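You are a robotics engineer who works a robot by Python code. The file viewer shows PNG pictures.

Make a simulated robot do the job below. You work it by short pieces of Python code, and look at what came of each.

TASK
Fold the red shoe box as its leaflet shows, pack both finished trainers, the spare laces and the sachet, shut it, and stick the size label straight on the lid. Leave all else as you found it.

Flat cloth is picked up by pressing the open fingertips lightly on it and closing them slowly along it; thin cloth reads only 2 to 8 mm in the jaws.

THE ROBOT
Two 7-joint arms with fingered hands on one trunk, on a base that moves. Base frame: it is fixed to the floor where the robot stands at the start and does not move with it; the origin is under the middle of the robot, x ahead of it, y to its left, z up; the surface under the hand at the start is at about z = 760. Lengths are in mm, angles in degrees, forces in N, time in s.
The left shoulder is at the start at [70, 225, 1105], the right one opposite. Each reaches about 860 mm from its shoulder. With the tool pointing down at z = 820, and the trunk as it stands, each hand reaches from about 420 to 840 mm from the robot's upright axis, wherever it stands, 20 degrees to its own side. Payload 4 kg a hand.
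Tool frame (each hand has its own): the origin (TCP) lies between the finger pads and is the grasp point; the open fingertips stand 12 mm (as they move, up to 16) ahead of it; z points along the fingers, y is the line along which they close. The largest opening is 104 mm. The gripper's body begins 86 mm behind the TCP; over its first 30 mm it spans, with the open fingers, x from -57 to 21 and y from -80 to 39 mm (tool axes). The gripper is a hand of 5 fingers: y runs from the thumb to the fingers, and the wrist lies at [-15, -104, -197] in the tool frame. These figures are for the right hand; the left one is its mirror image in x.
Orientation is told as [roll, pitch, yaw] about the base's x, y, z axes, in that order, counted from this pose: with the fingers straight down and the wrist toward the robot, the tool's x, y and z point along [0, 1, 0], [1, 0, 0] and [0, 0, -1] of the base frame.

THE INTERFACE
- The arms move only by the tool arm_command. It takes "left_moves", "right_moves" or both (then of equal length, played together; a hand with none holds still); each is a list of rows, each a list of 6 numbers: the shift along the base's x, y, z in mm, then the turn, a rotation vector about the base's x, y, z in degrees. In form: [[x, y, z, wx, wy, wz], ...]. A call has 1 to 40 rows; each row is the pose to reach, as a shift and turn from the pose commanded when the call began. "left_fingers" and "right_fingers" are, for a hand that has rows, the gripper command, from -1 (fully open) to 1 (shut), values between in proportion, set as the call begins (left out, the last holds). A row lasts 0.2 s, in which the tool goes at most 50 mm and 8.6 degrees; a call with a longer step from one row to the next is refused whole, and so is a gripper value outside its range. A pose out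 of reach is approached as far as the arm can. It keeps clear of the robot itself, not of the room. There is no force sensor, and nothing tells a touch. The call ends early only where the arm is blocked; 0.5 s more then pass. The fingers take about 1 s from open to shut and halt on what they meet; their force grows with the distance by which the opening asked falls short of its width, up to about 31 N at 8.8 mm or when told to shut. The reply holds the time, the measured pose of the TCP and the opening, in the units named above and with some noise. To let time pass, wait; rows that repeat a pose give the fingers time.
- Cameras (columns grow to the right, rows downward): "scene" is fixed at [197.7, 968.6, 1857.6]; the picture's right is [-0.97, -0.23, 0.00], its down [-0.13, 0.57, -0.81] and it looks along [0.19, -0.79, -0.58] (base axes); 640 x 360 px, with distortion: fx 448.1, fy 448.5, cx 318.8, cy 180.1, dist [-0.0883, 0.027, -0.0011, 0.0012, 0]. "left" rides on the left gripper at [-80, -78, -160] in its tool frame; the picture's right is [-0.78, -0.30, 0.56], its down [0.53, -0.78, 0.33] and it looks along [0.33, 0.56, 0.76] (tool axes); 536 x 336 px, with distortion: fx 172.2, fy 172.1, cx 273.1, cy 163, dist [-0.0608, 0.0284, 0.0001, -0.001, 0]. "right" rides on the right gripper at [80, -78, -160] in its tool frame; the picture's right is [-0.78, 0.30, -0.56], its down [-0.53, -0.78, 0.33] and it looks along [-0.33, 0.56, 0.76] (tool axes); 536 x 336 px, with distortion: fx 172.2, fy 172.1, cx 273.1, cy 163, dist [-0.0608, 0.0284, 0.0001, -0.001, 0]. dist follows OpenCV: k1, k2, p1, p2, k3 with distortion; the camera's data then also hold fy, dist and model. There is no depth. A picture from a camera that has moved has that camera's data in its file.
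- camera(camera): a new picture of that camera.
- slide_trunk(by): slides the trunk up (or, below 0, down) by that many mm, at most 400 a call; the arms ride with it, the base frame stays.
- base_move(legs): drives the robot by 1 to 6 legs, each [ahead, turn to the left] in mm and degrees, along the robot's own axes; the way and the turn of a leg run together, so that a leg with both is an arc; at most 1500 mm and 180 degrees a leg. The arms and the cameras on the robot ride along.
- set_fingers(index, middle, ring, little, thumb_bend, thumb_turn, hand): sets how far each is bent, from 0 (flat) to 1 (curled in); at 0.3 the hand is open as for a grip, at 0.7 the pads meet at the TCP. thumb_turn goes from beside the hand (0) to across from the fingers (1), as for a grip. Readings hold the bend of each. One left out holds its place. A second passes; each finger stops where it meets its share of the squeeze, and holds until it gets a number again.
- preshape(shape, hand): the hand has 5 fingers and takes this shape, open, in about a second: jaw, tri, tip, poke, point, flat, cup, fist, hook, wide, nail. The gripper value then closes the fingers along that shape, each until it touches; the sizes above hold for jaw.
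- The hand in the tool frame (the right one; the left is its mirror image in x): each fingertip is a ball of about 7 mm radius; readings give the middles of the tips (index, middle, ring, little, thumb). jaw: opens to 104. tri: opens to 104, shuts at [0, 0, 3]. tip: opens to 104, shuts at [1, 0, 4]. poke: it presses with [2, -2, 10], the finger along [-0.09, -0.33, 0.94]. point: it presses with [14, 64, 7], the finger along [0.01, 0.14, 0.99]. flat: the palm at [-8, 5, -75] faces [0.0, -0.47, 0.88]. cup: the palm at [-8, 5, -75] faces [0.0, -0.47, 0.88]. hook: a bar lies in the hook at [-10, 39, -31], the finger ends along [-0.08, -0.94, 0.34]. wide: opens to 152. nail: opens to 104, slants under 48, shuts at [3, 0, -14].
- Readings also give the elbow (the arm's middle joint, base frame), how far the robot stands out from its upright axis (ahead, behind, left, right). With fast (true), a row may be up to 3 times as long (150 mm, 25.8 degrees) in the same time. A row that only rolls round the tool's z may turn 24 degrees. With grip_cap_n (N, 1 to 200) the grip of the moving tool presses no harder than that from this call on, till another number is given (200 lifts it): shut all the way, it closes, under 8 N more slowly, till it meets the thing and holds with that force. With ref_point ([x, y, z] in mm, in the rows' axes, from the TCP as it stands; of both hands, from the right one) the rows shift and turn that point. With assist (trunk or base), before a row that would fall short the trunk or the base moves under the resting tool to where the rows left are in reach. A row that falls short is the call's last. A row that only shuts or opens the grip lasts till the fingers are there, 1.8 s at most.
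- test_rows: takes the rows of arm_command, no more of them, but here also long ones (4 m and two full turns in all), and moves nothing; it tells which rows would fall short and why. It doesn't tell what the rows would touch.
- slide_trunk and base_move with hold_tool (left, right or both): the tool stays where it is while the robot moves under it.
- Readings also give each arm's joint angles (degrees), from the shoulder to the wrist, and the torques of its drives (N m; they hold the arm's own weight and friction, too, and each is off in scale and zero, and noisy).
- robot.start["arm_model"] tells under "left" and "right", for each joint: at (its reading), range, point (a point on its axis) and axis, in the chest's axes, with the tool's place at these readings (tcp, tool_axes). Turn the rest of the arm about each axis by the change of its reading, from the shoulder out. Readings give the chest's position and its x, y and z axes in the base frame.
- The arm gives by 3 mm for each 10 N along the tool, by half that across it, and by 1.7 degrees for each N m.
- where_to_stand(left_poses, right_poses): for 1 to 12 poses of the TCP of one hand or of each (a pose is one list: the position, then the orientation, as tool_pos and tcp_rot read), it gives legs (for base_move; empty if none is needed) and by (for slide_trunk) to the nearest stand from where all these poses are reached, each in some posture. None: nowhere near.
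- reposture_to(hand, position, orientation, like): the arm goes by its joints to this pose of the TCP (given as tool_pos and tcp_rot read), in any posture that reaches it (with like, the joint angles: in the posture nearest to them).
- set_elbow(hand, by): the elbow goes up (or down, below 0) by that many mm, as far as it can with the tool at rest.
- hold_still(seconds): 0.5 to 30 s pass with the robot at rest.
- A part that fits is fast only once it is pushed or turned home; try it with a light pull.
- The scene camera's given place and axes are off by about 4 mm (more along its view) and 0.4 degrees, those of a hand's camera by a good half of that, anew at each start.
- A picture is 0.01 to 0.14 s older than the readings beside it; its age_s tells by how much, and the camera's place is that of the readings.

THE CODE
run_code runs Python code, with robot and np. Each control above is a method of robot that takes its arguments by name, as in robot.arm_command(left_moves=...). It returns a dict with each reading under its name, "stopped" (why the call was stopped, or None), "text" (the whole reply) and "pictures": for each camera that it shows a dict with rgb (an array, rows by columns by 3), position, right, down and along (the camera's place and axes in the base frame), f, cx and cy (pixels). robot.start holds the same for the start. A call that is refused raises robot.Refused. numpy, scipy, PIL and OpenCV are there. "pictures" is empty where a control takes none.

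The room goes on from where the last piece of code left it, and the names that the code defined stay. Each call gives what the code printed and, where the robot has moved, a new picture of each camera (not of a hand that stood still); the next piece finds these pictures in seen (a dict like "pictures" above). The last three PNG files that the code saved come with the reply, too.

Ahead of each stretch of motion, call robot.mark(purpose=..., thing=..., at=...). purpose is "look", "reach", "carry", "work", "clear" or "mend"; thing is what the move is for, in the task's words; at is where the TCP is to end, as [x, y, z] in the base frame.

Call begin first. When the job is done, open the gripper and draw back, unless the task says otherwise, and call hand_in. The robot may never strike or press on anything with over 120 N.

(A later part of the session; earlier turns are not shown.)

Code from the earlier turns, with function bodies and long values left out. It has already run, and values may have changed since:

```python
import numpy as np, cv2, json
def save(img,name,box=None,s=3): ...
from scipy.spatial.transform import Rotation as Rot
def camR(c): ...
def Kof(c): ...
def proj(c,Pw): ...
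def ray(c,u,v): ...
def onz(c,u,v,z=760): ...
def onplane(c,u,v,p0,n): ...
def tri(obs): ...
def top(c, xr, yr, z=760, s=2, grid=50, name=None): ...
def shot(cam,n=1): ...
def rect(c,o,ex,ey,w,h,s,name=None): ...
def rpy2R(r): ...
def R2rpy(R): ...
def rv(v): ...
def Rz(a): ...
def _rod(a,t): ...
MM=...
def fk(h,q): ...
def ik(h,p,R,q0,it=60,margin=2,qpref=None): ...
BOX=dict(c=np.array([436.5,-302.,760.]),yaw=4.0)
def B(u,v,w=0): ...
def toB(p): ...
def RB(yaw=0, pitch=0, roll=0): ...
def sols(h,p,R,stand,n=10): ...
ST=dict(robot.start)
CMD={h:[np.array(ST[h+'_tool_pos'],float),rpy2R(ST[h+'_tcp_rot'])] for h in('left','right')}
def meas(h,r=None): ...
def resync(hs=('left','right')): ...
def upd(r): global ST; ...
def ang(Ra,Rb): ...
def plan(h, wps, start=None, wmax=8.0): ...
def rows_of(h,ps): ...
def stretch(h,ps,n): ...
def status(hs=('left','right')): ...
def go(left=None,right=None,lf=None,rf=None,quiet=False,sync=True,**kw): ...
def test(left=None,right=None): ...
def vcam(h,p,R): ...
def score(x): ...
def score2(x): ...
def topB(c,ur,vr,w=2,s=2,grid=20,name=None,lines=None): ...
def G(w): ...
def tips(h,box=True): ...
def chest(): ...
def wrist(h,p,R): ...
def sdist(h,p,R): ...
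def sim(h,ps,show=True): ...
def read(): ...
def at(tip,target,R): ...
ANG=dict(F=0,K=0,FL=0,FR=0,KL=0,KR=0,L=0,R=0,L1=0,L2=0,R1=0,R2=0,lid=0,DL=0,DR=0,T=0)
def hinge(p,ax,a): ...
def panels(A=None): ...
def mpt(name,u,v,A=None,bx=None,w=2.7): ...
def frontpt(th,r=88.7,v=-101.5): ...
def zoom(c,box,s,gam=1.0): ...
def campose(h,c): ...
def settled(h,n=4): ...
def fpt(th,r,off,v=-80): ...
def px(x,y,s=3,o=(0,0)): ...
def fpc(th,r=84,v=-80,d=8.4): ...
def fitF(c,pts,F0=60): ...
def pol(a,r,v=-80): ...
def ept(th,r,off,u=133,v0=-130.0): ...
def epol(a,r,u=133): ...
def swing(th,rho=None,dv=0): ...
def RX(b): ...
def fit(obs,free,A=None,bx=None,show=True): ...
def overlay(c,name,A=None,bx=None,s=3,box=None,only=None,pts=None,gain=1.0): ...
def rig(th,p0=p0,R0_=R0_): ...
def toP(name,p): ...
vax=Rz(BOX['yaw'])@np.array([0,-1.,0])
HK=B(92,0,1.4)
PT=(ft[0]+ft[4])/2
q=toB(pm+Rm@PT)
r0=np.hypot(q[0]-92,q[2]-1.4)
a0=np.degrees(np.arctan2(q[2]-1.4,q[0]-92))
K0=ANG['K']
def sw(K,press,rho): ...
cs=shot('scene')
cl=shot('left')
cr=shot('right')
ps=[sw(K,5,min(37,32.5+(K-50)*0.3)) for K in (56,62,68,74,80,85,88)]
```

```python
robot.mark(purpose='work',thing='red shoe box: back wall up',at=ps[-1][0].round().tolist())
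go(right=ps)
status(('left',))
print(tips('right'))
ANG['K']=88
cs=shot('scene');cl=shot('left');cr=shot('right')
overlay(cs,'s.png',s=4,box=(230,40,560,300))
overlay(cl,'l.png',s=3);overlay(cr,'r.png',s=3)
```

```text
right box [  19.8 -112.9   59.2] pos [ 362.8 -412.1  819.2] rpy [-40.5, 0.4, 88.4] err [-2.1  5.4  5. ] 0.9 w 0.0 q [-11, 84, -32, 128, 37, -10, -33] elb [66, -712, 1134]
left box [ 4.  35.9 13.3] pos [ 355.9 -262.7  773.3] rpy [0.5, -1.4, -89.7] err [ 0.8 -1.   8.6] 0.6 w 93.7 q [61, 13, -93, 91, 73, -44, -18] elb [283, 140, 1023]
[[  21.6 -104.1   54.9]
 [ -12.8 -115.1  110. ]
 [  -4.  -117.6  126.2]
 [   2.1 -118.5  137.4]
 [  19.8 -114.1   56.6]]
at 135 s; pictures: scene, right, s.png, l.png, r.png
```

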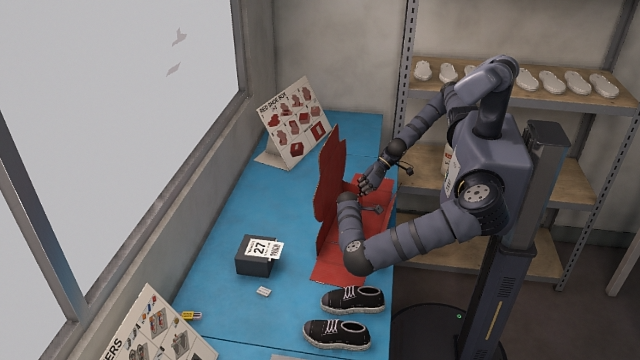

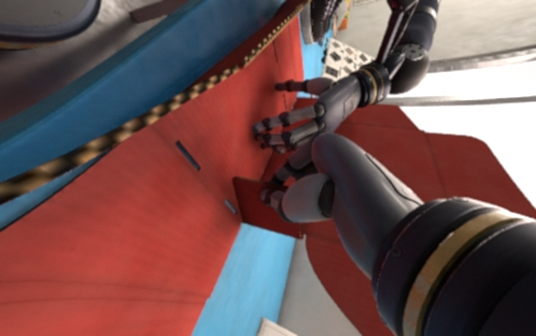

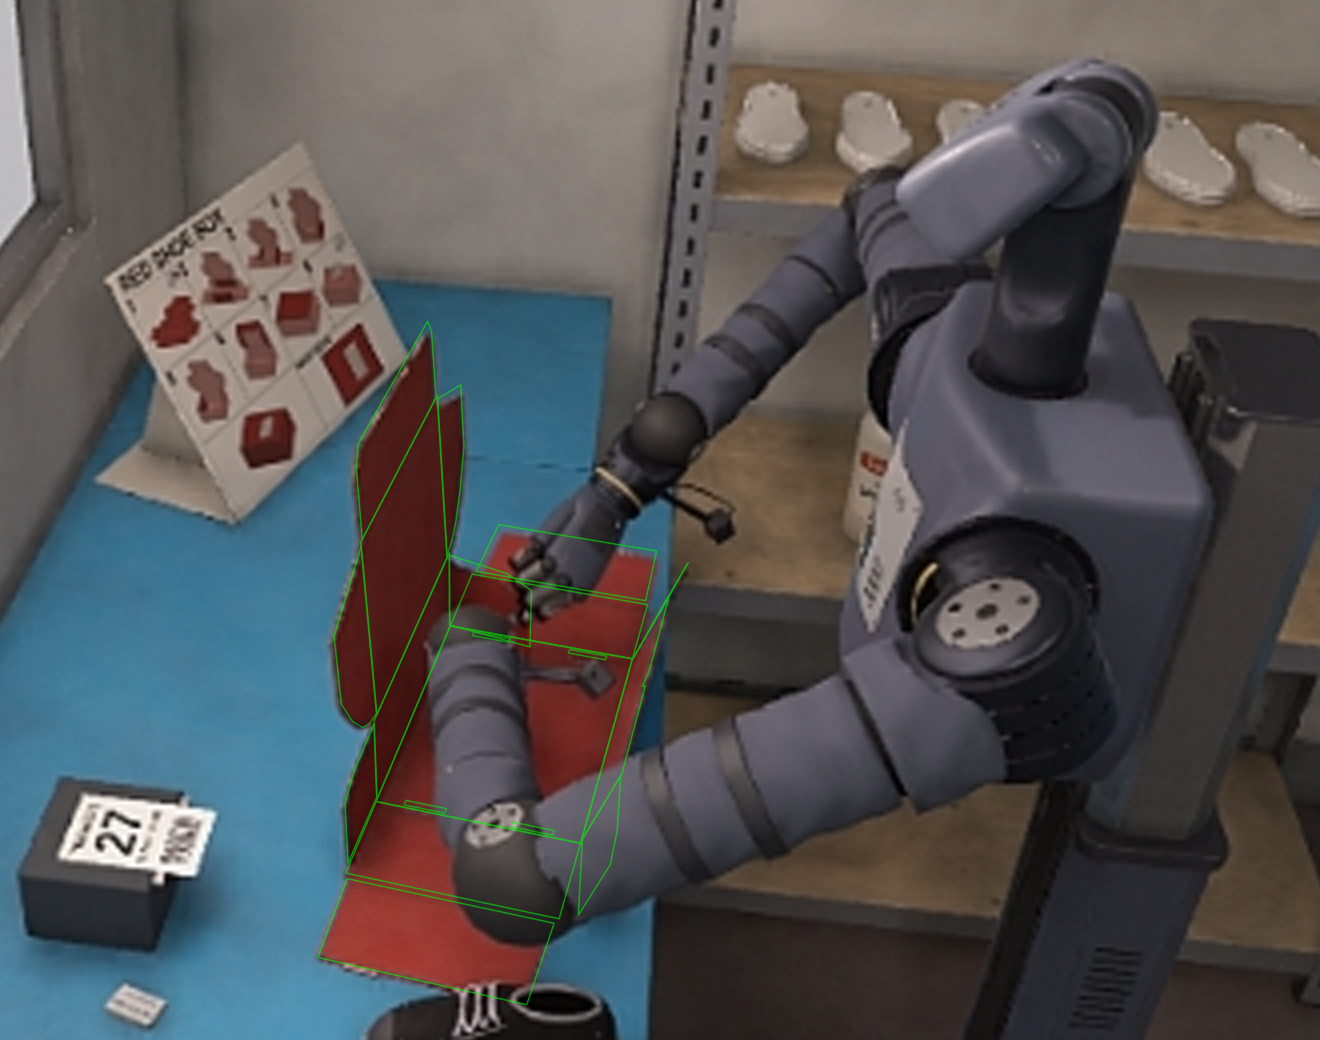

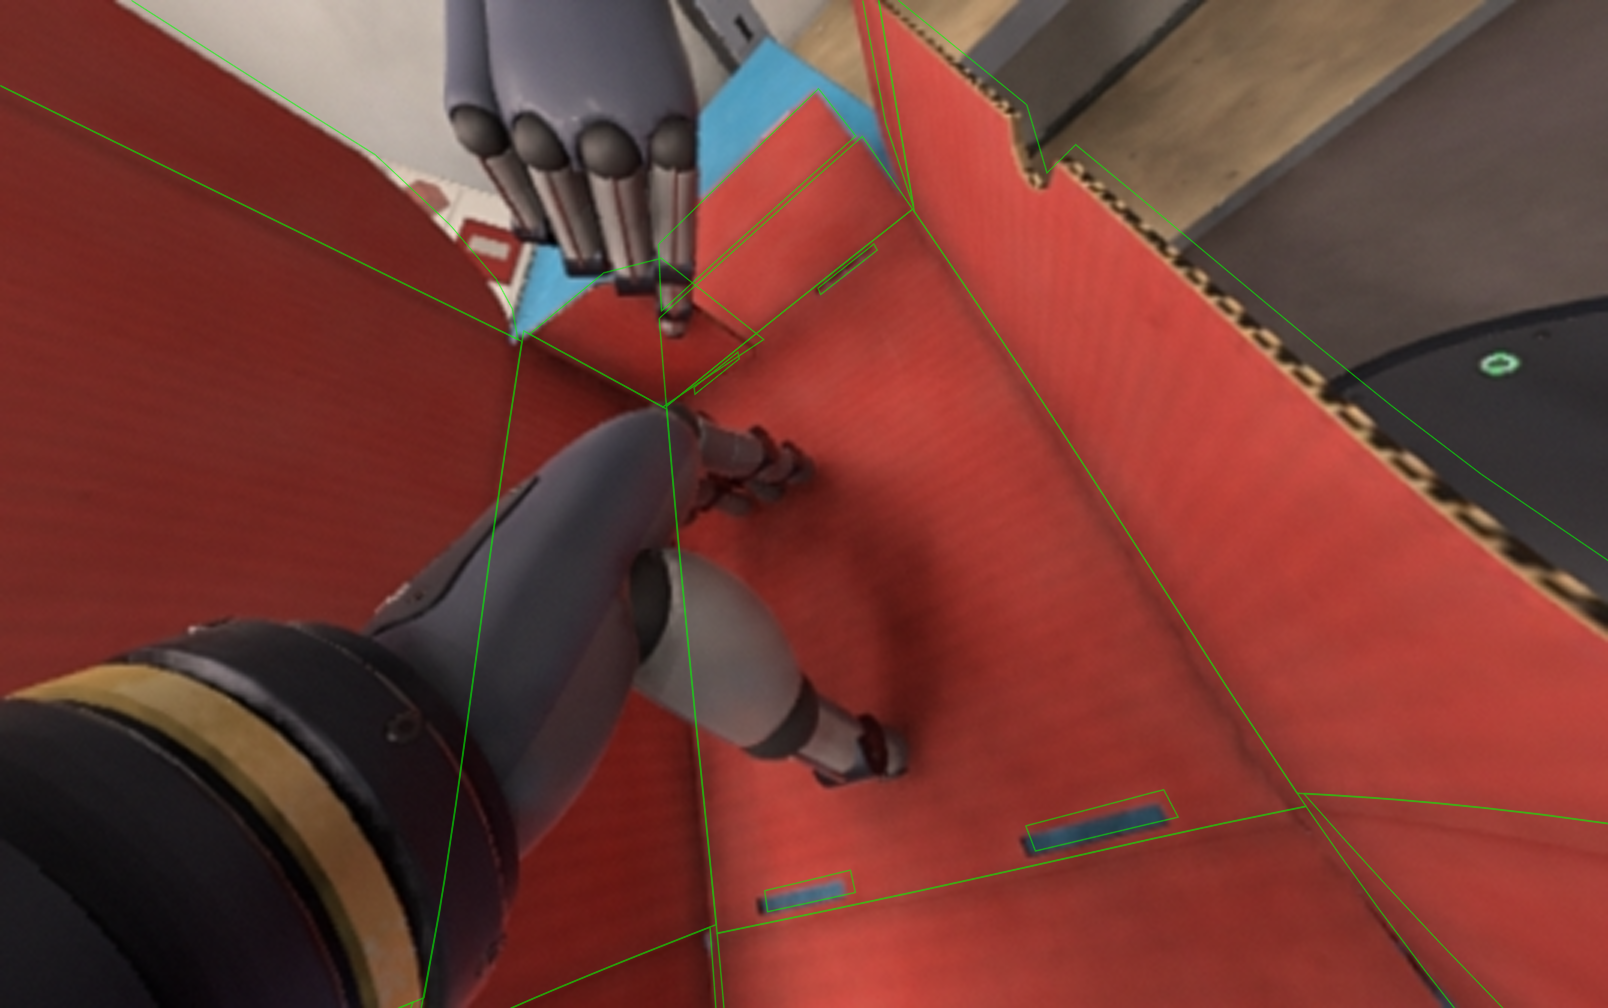

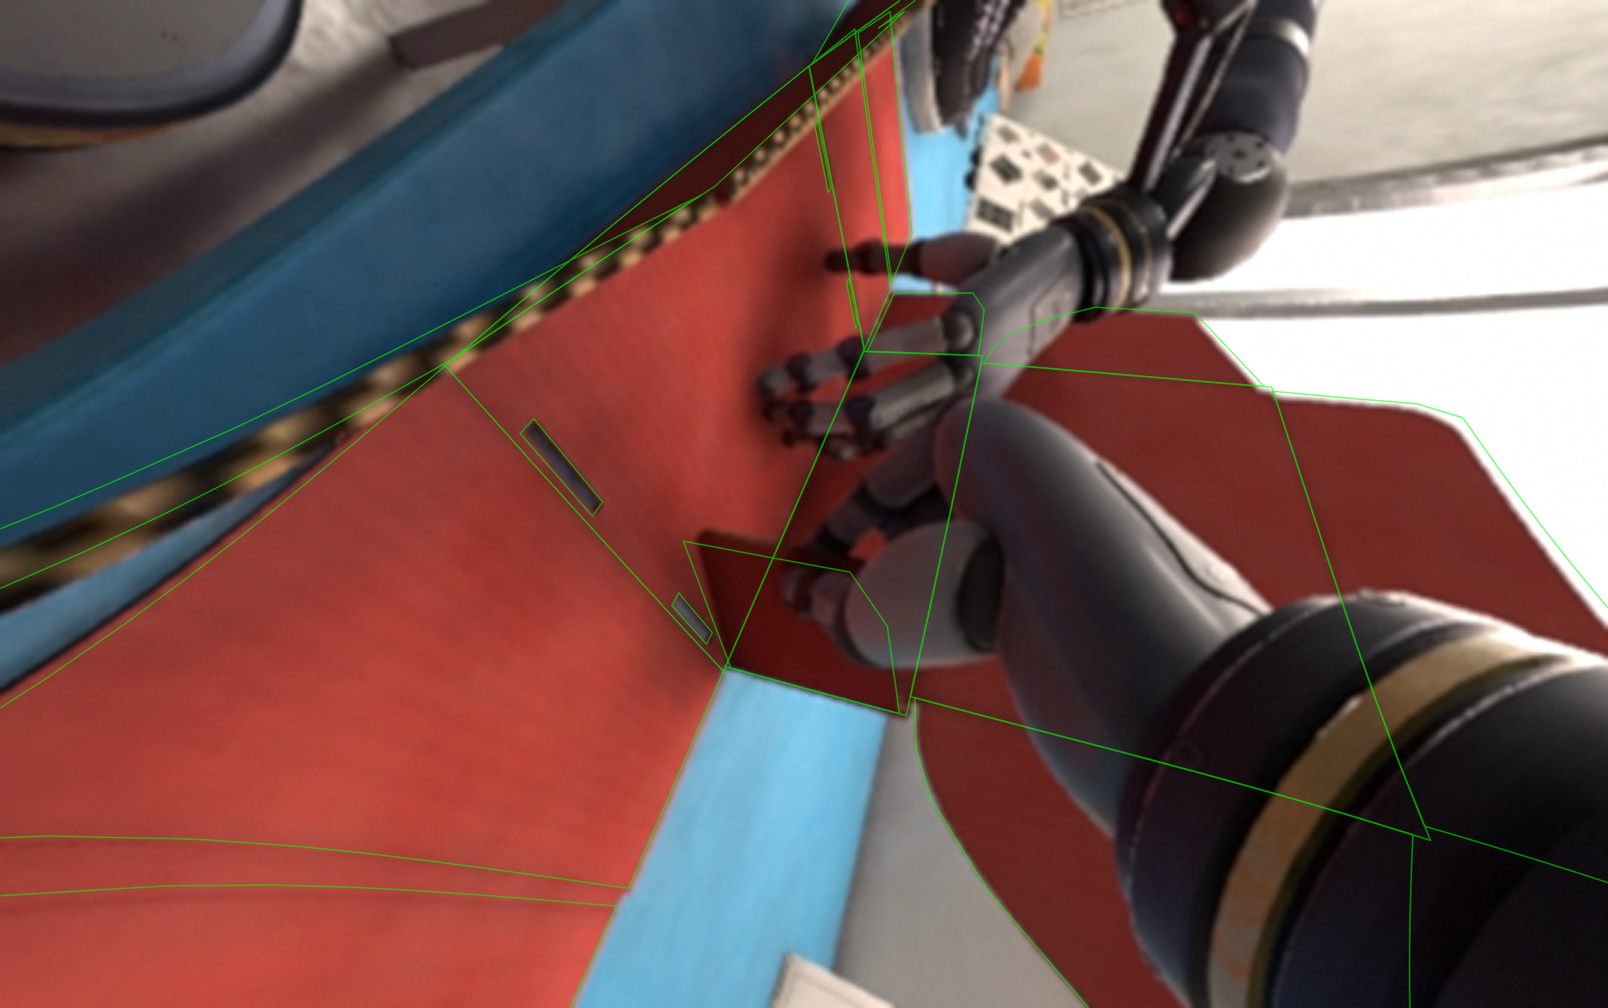

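```python
print(toB(cr['position']).round(1), toP('FR',cr['position']))
ANG['KR']=106
IX=np.array([-4,47,4.])   # left index tip guess at opening 80
def kl(th,s=70,w=62,off=8.4):
    t=np.radians(th);return B(92-s*np.sin(t)+off*np.cos(t),130.5+s*np.cos(t)+off*np.sin(t),w)
RA=RB(-15,0,-25);RZ_=RB(-15,15,-15)
w1=[(B(2,45,45),RB(-85,1,0),25)]
p1=plan('left',w1)
w2=[(at(IX,B(20,150,85),RB(-55,0,-10)),RB(-55,0,-10),45),(at(IX,B(62,238,72),RB(-25,0,-22)),RB(-25,0,-22),45),(at(IX,B(106,236,64),RA),RA,25)]
p2=plan('left',w2,p1[-1])
def slerp(Ra,Rb,t): return Rot.from_rotvec(Rot.from_matrix(Rb@Ra.T).as_rotvec()*t).as_matrix()@Ra
p3=[(at(IX,B(106,215,62),RA),RA),(at(IX,B(104,201,62),RA),RA)]+[(at(IX,kl(th),slerp(RA,RZ_,th/165)),slerp(RA,RZ_,th/165)) for th in range(10,166,15)]
print(len(p1),len(p2),len(p3))
_=sim('left',p1+p2+p3)
test(left=p1+p2+p3)
```

```text
[-140.2 -196.4  130.2] [-229.4 -196.6    5.7]
2 11 13
(470, 0, [62, 14, -93, 93, 73, -46, -17], [282, 145, 1030])
(412, 0, [64, 29, -89, 107, 70, -48, 1], [256, 225, 1050])
(376, 0, [62, 46, -84, 115, 68, -46, 16], [200, 299, 1067])
(377, 0, [57, 53, -81, 115, 65, -41, 30], [162, 326, 1065])
(403, 0, [53, 50, -77, 109, 55, -40, 48], [165, 315, 1047])
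(384, 0, [50, 47, -76, 114, 44, -43, 57], [169, 301, 1029])
(335, 0, [41, 47, -75, 124, 25, -49, 68], [146, 300, 1004])
(325, 0, [36, 38, -77, 126, 10, -58, 72], [151, 260, 964])
(356, 0, [36, 27, -78, 120, 2, -62, 72], [172, 208, 940])
(371, 0, [37, 25, -78, 117, 1, -62, 72], [180, 195, 938])
every row is in reach
left fingertips at the last pose, as now bent (base frame): [[423.0, -239.0, 827.0], [431.0, -224.0, 822.0], [437.0, -208.0, 822.0], [437.0, -188.0, 835.0], [320.0, -198.0, 799.0]]
at 137 s; pictures: scene
```

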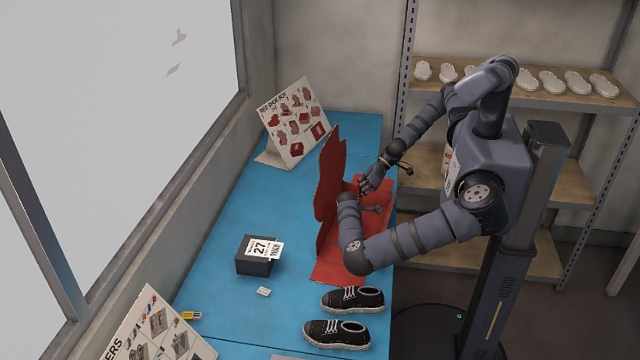

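```python
print(MM['left']['rg'].round().tolist())
for a,z in [((-25,0,-25),(-35,15,-8)),((-25,0,-25),(-30,10,-5)),((-25,5,-25),(-40,20,0))]:
    RA=RB(*a);RZ_=RB(*z)
    p3=[(at(IX,B(106,215,62),RA),RA),(at(IX,B(104,201,62),RA),RA)]+[(at(IX,kl(th),slerp(RA,RZ_,th/165)),slerp(RA,RZ_,th/165)) for th in range(10,166,15)]
    o=sim('left',p1+p2+p3,show=False);print(a,z,o[-12],o[-5],o[-1])
    p,R=p3[-1]
    for nm,t in [('cam',(-80,-78,-160)),('ring pip',(30,40,-35)),('lit pip',(50,35,-50)),('lit kn',(57,39,-86)),('kn',(-14,39,-86)),('thumb',(0,-47,3))]: print('   ',nm,toB(p+R@np.array(t,float)).round())
```

```text
[[-66.0, 170.0], [-23.0, 147.0], [-147.0, 147.0], [2.0, 144.0], [-164.0, 164.0], [-115.0, 115.0], [-172.0, 172.0]]
(-25, 0, -25) (-35, 15, -8) (424, 0, [57, 46, -81, 105, 67, -38, 33], [191, 298, 1051]) (342, 0, [44, 42, -80, 123, 26, -47, 54], [167, 280, 997]) (382, 0, [45, 30, -81, 114, 18, -49, 52], [202, 223, 974])
    cam [-104.  119.  198.]
    ring pip [ 70. 109.  93.]
    lit pip [ 76. 131. 103.]
    lit kn [ 79. 144. 137.]
    kn [ 37.  88. 148.]
    thumb [-12. 123.  39.]
(-25, 0, -25) (-30, 10, -5) (424, 0, [57, 46, -81, 105, 67, -38, 33], [191, 298, 1051]) (336, 0, [46, 39, -81, 124, 25, -55, 58], [181, 269, 997]) (377, 0, [48, 26, -83, 115, 17, -61, 57], [220, 202, 978])
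    cam [-101.   91.  209.]
    ring pip [ 68. 107.  96.]
    lit pip [ 72. 129. 108.]
    lit kn [ 76. 139. 143.]
    kn [ 39.  78. 150.]
    thumb [-18. 117.  47.]
(-25, 5, -25) (-40, 20, 0) (419, 0, [54, 47, -81, 106, 63, -32, 34], [179, 304, 1044]) (338, 0, [38, 42, -77, 124, 17, -45, 50], [147, 280, 980]) (378, 0, [40, 30, -79, 115, 8, -47, 46], [182, 221, 956])
    cam [-120.  121.  175.]
    ring pip [ 67. 107.  96.]
    lit pip [ 72. 128. 108.]
    lit kn [ 71. 140. 143.]
    kn [ 25.  85. 144.]
    thumb [ -6. 127.  31.]
at 137 s; pictures: none, as the robot has not moved
```

```python
RA=RB(-20,0,-25);RZ_=RB(-22,15,-10)
pr,Rr=CMD['right'];dB=lambda u,v,w:Rz(BOX['yaw'])@np.array([u,v,w],float)
robot.mark(purpose='reach',thing='red shoe box: back left ear',at=at(IX,B(106,215,62),RA).round().tolist())
pl,Rl=CMD['left']
go(right=[(pr+dB(-2,0,-4),Rr),(pr+dB(-4,0,-8),Rr)],left=[(pl+dB(0,0,2),Rl),(pl+dB(0,0,7),Rl),(B(2,45,35),RB(-84,1,-1)),(B(6,75,55),RB(-76,1,-4))],sync=False)
upd(robot.preshape(shape='nail',hand='left'))
print(np.round(ST['left_fingertips'],1));status()
cl=shot('left');cr=shot('right')
overlay(cl,'l.png',s=3,A={'K':91});overlay(cr,'r.png',s=3,A={'K':91})
```

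```text
left box [ 6.2 75.6 57.5] pos [ 360.4 -223.2  817.5] rpy [-3.7, -1.0, -79.4] err [0.2 0.6 2.5] 0.3 w 103.8 q [64, 22, -89, 101, 71, -48, -5] elb [277, 186, 1043]
right box [  17.4 -113.6   53.1] pos [ 360.4 -412.7  813.1] rpy [-40.5, 0.4, 88.4] err [-0.5  4.7  6.9] 0.9 w 0.2 q [-13, 83, -31, 128, 35, -10, -32] elb [63, -716, 1129]
[[ -0.5  55.1   4.3]
 [  9.3  -2.6 -44.9]
 [ 24.8  -7.1 -52.2]
 [ 36.5  -9.1 -55.9]
 [  0.5 -58.7   3. ]]
left box [ 6.  75.6 57.4] pos [ 360.3 -223.1  817.4] rpy [-3.6, -1.0, -79.3] err [0.  0.6 2.4] 0.4 w 99.9 q [64, 22, -89, 101, 71, -48, -5] elb [277, 186, 1043]
right box [  17.3 -113.6   53. ] pos [ 360.3 -412.7  813. ] rpy [-40.5, 0.4, 88.4] err [-0.6  4.7  6.8] 0.9 w 0.2 q [-13, 83, -31, 128, 34, -10, -32] elb [63, -716, 1129]
at 141 s; pictures: scene, right, left, l.png, r.png
```

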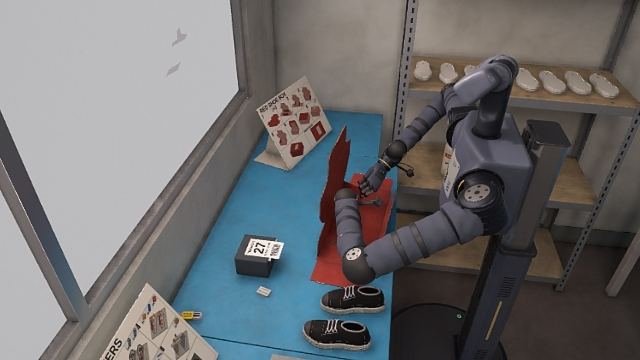

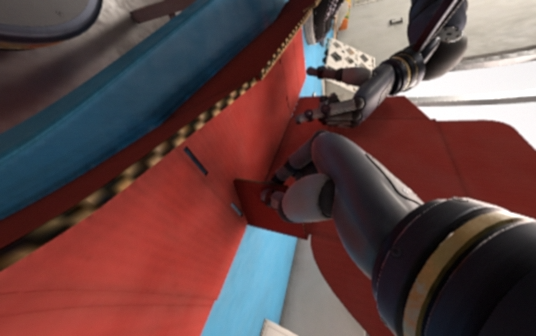

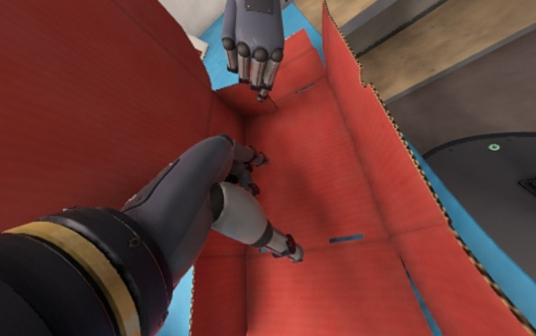

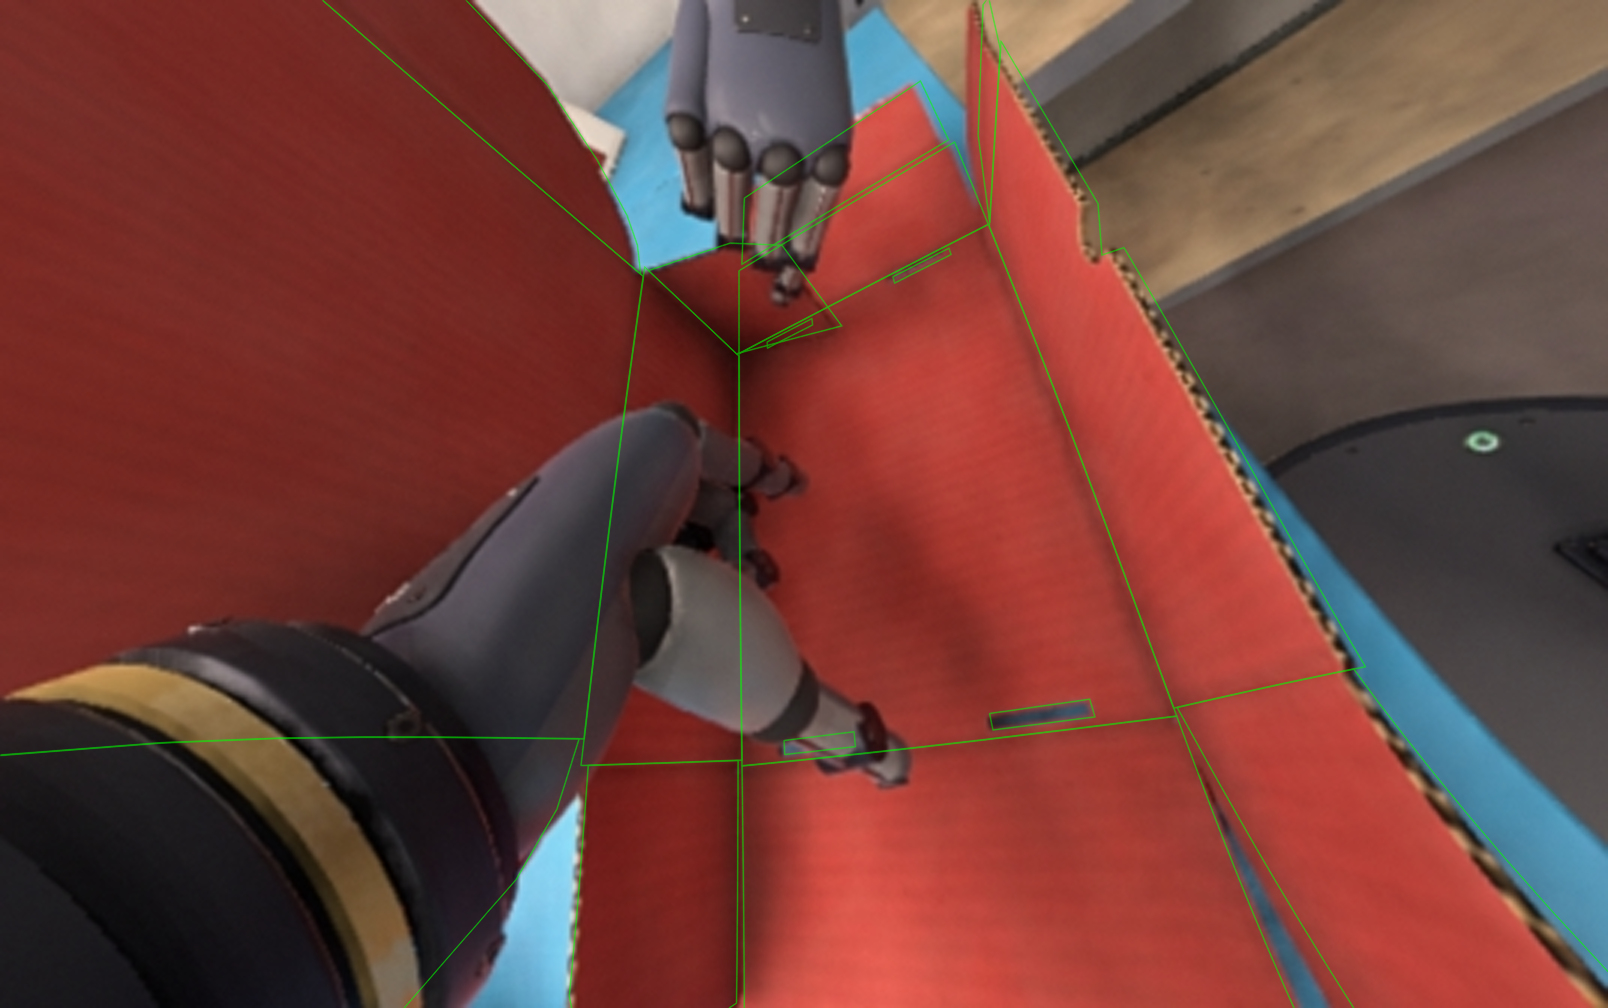

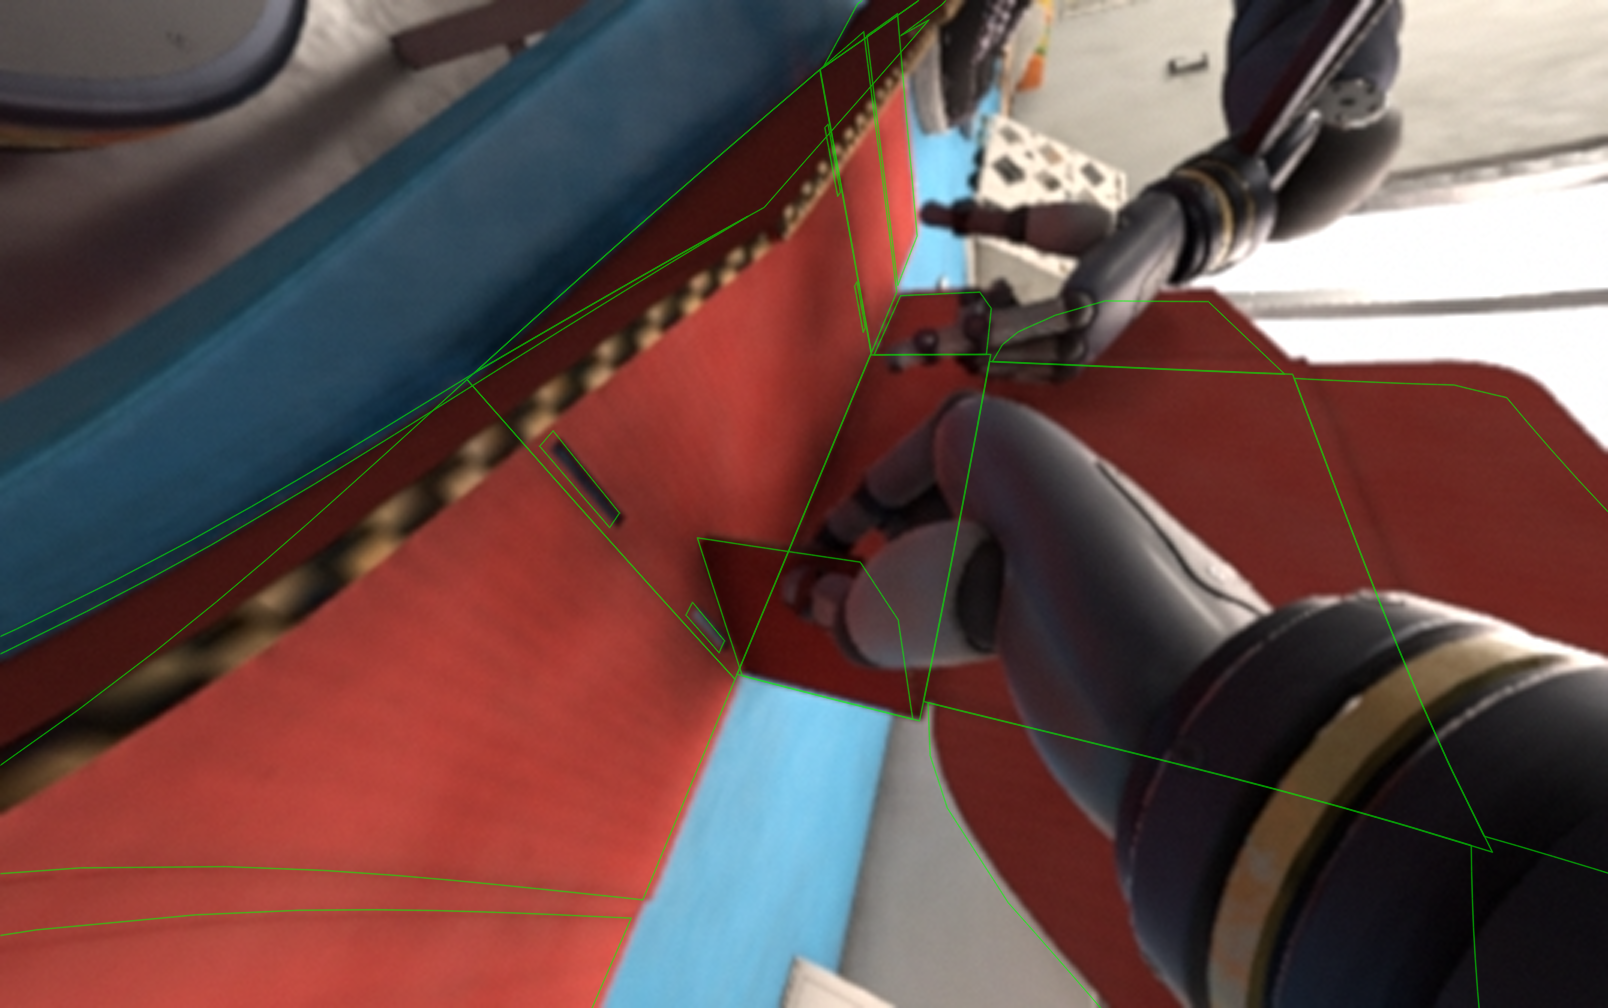

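```python
ANG.update(K=91.5,lid=1.5,F=75.5)
IX=np.array([-0.5,45,4.])
Rk=lambda th:slerp(RA,RZ_,min(1,th/165))
w2=[(at(IX,B(35,130,70),RB(-52,0,-12)),RB(-52,0,-12),45),(at(IX,B(62,232,68),RB(-28,0,-22)),RB(-28,0,-22),45),(at(IX,B(88,240,64),RA),RA,30),(at(IX,B(105,230,61),RA),RA,25),(at(IX,B(105,212,60),RA),RA,25)]
p2=plan('left',w2)
go(left=p2,lf=G(80))
print(tips('left'),np.round(ST['left_fingertips'],1))
cl=shot('left');overlay(cl,'l.png',s=3)
```

```text
left box [ 63.1 230.2  63.8] pos [426.4 -72.2 823.8] rpy [-25.0, 0.2, -23.3] err [-0.4  0.8  0.4] 0.2 w 78.3 q [54, 46, -77, 108, 59, -40, 43] elb [184, 302, 1039]
[[106.  212.4  60.7]
 [ 69.  257.6 102.8]
 [ 72.8 275.  103.2]
 [ 75.5 287.9 105.3]
 [ 16.8 245.3  61.4]] [[ -0.7  46.5   3.6]
 [  8.7  -3.9 -47.1]
 [ 24.5  -6.2 -54.9]
 [ 35.5  -8.1 -62.3]
 [ -0.3 -48.6   3. ]]
at 143 s; pictures: scene, left, l.png
```

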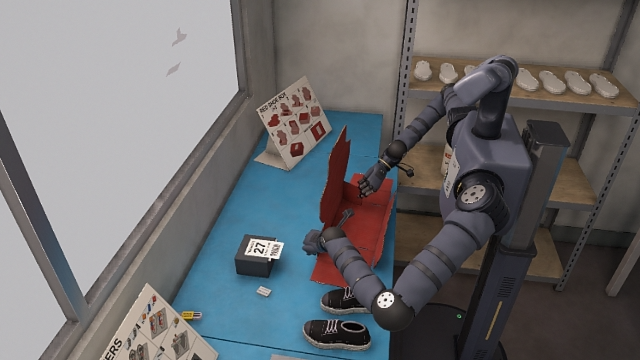

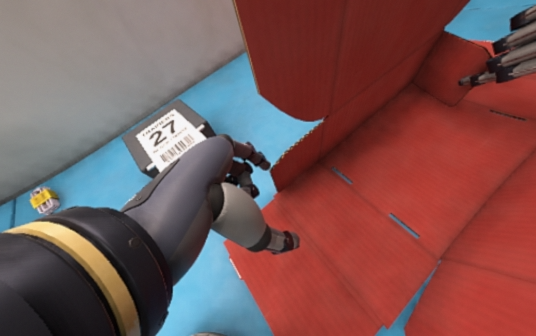

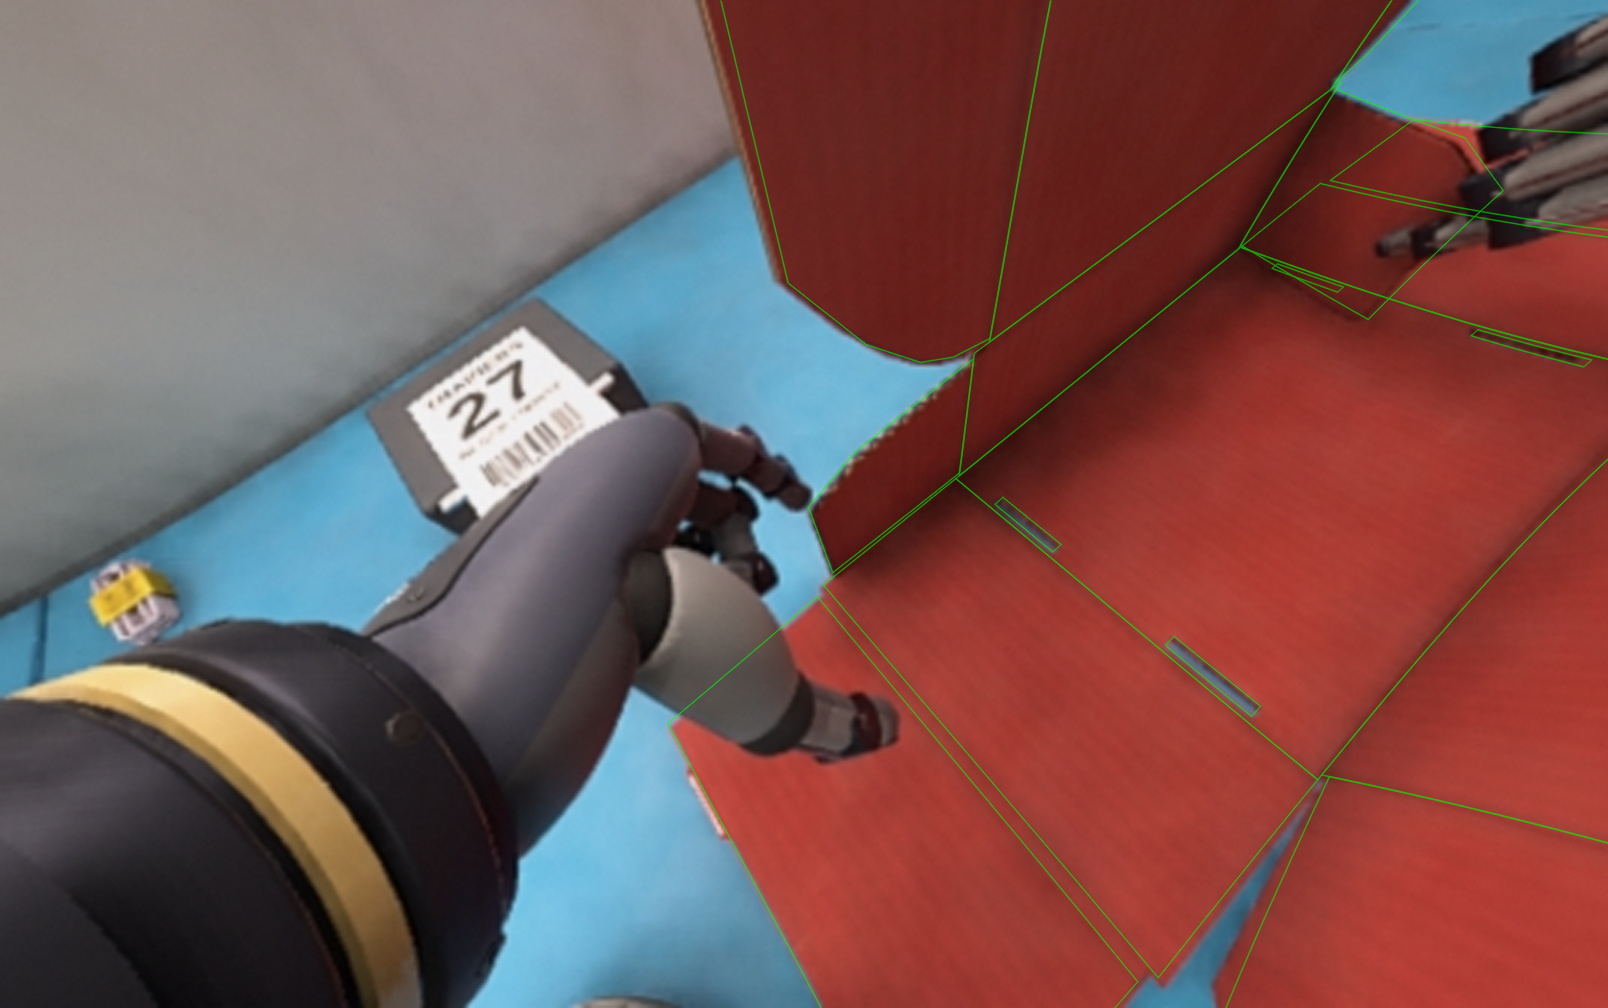

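```python
LAB=[cl];IX=np.array([-0.7,46.5,3.6])
p3=[(at(IX,B(101,202,60),RA),RA)]+[(at(IX,kl(th,72,60),Rk(th)),Rk(th)) for th in range(15,136,15)]
robot.mark(purpose='work',thing='red shoe box: back left ear in',at=at(IX,kl(165,72,60),Rk(165)).round().tolist())
go(left=p3);status(('right',));print(tips('left'))
cl=shot('left');cr=shot('right');overlay(cl,'l.png',s=3,A={'KL':135});overlay(cr,'r.png',s=3,A={'KL':135})
```

```text
left box [ -6.  102.1  55.5] pos [ 349.8 -196.   815.5] rpy [-12.8, -12.4, -24.7] err [ 1.2 -1.6  2.1] 0.1 w 79.2 q [38, 29, -78, 122, 7, -62, 65] elb [176, 217, 945]
right box [  17.9 -113.9   52.8] pos [ 360.9 -413.   812.8] rpy [-40.4, 0.4, 88.2] err [0.1 4.4 6.6] 0.8 w 1.3 q [-13, 84, -31, 128, 35, -10, -32] elb [63, -716, 1129]
[[ 37.   82.9  62.2]
 [-11.5 124.5  97.6]
 [ -8.2 141.6 101.2]
 [ -6.4 154.2 105.4]
 [-50.1 118.2  42.3]]
at 146 s; pictures: scene, left, l.png, r.png
```

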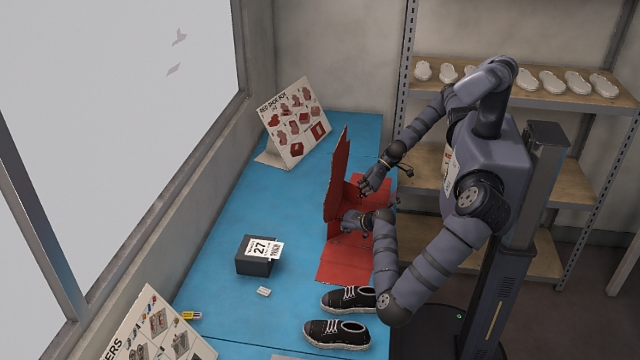

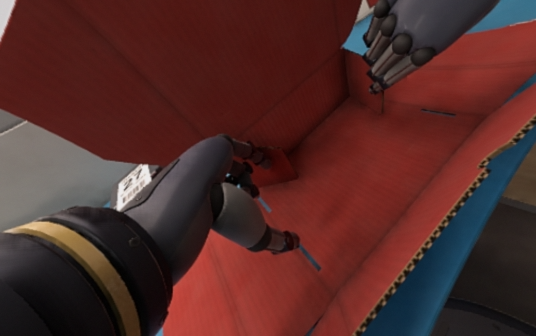

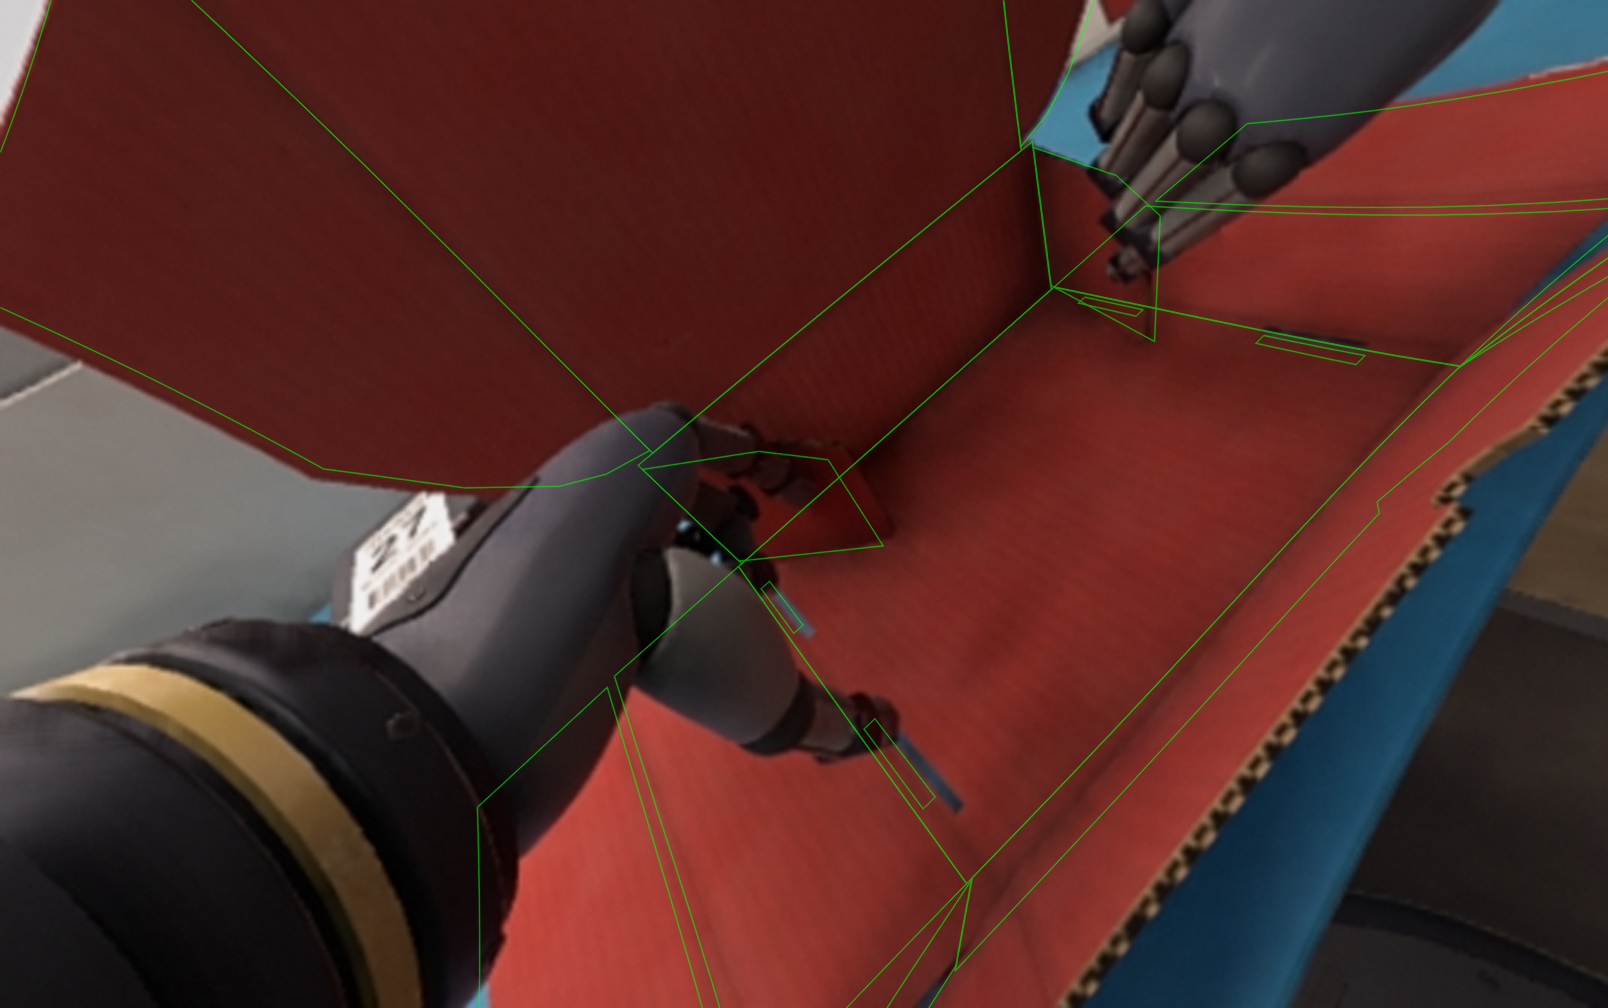

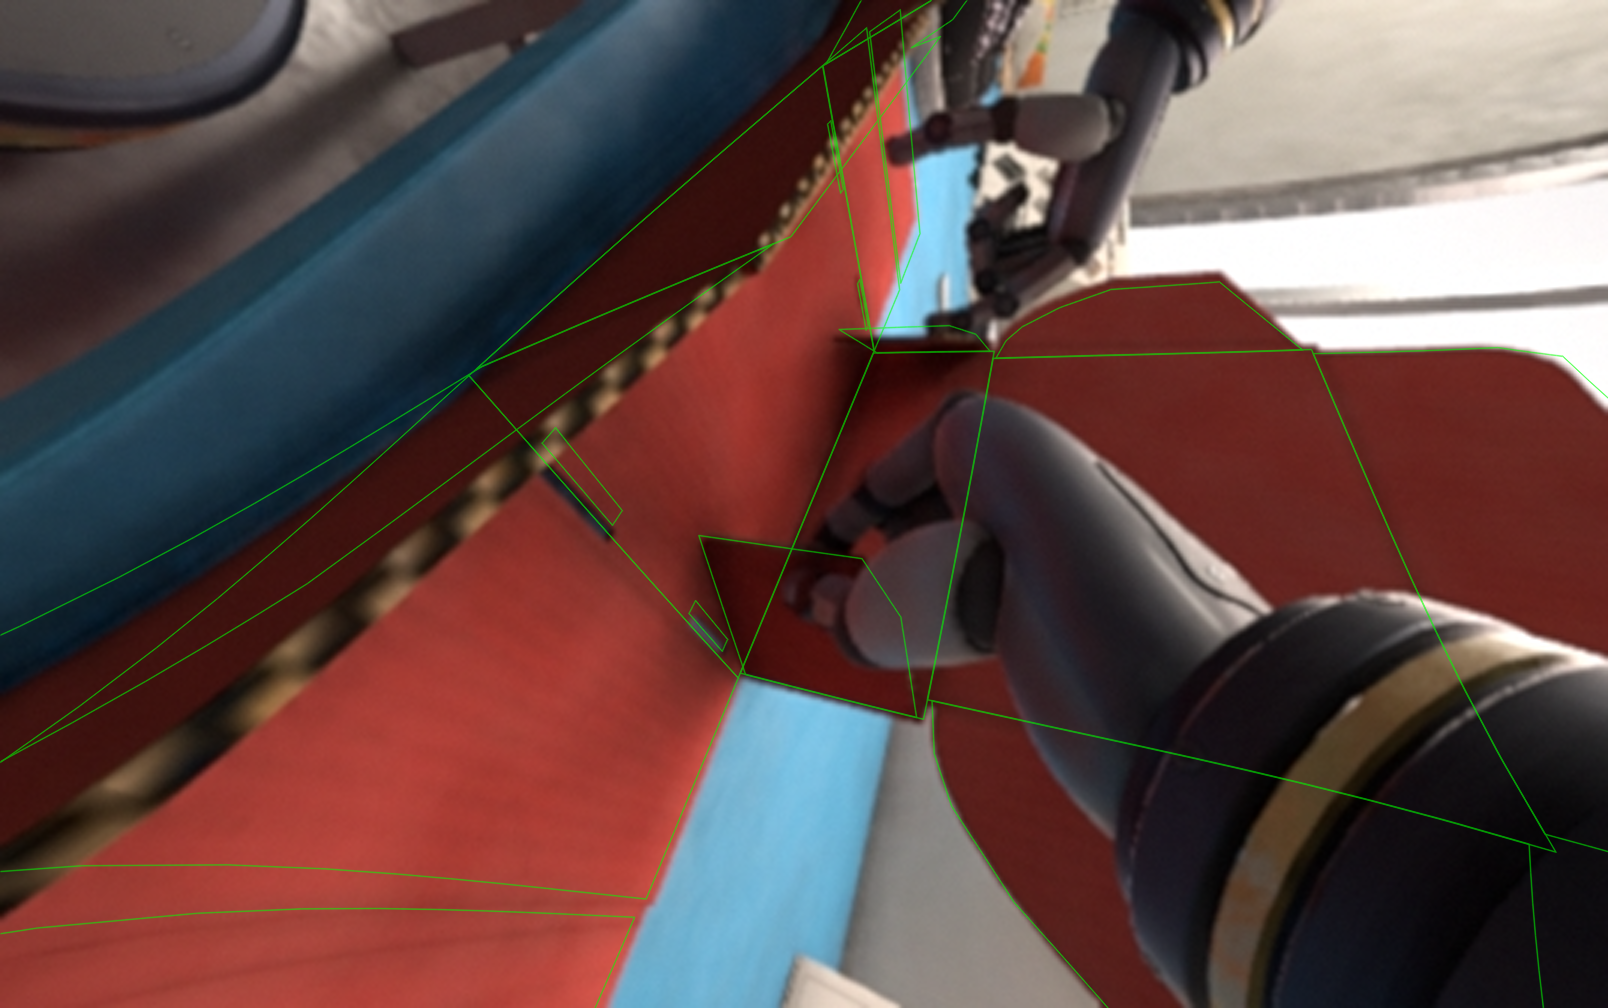

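```python
def P3(x,y): return ((x+.5)/3-.5,(y+.5)/3-.5)
def ob(c,n,u,v,w,x,y): return (c,n,u,v,w)+P3(x,y)
o=[ob(cl,'base',30,127,1.4,811,634),ob(cl,'base',-30,127,1.4,895,738),ob(cl,'base',-67,127,1.4,959,809),ob(cl,'base',-30,-127,1.4,1265,330),ob(cl,'base',-67,-127,1.4,1366,345),
 ob(cl,'base',92,-130.5,2,1052,288),ob(cl,'KL',97,218,1.4,893,530),ob(cl,'KL',165,218,1.4,843,445),ob(cl,'F',-172,0,1.4,1440,497),
 ob(cr,'base',-30,-127,1.4,611,538),ob(cr,'base',92,-133,1.4,742,678),ob(cr,'R',92,-225,1.4,655,900)]
A,bx=fit(o,['u','v','yaw','KL','F'],A={'KL':135})
overlay(cl,'l.png',s=3,A=A,bx=bx,gain=1.4)
```

```text
{'u': -3.7, 'v': -3.9, 'yaw': 2.3, 'KL': 141.5, 'F': 73.4} c [ 345.9 -301.9  760. ] yaw -1.1 res [ 0.1  1.  -1.1 -2.2  0.1  0.5 -0.9  0.6 -0.4  1.3 -1.1 -0.1  0.4  0.6
 -0.2 -0.6  0.8 -1.9  0.1 -1.8 -1.   0.3 -0.9 -0.3]
at 146 s; pictures: l.png
```

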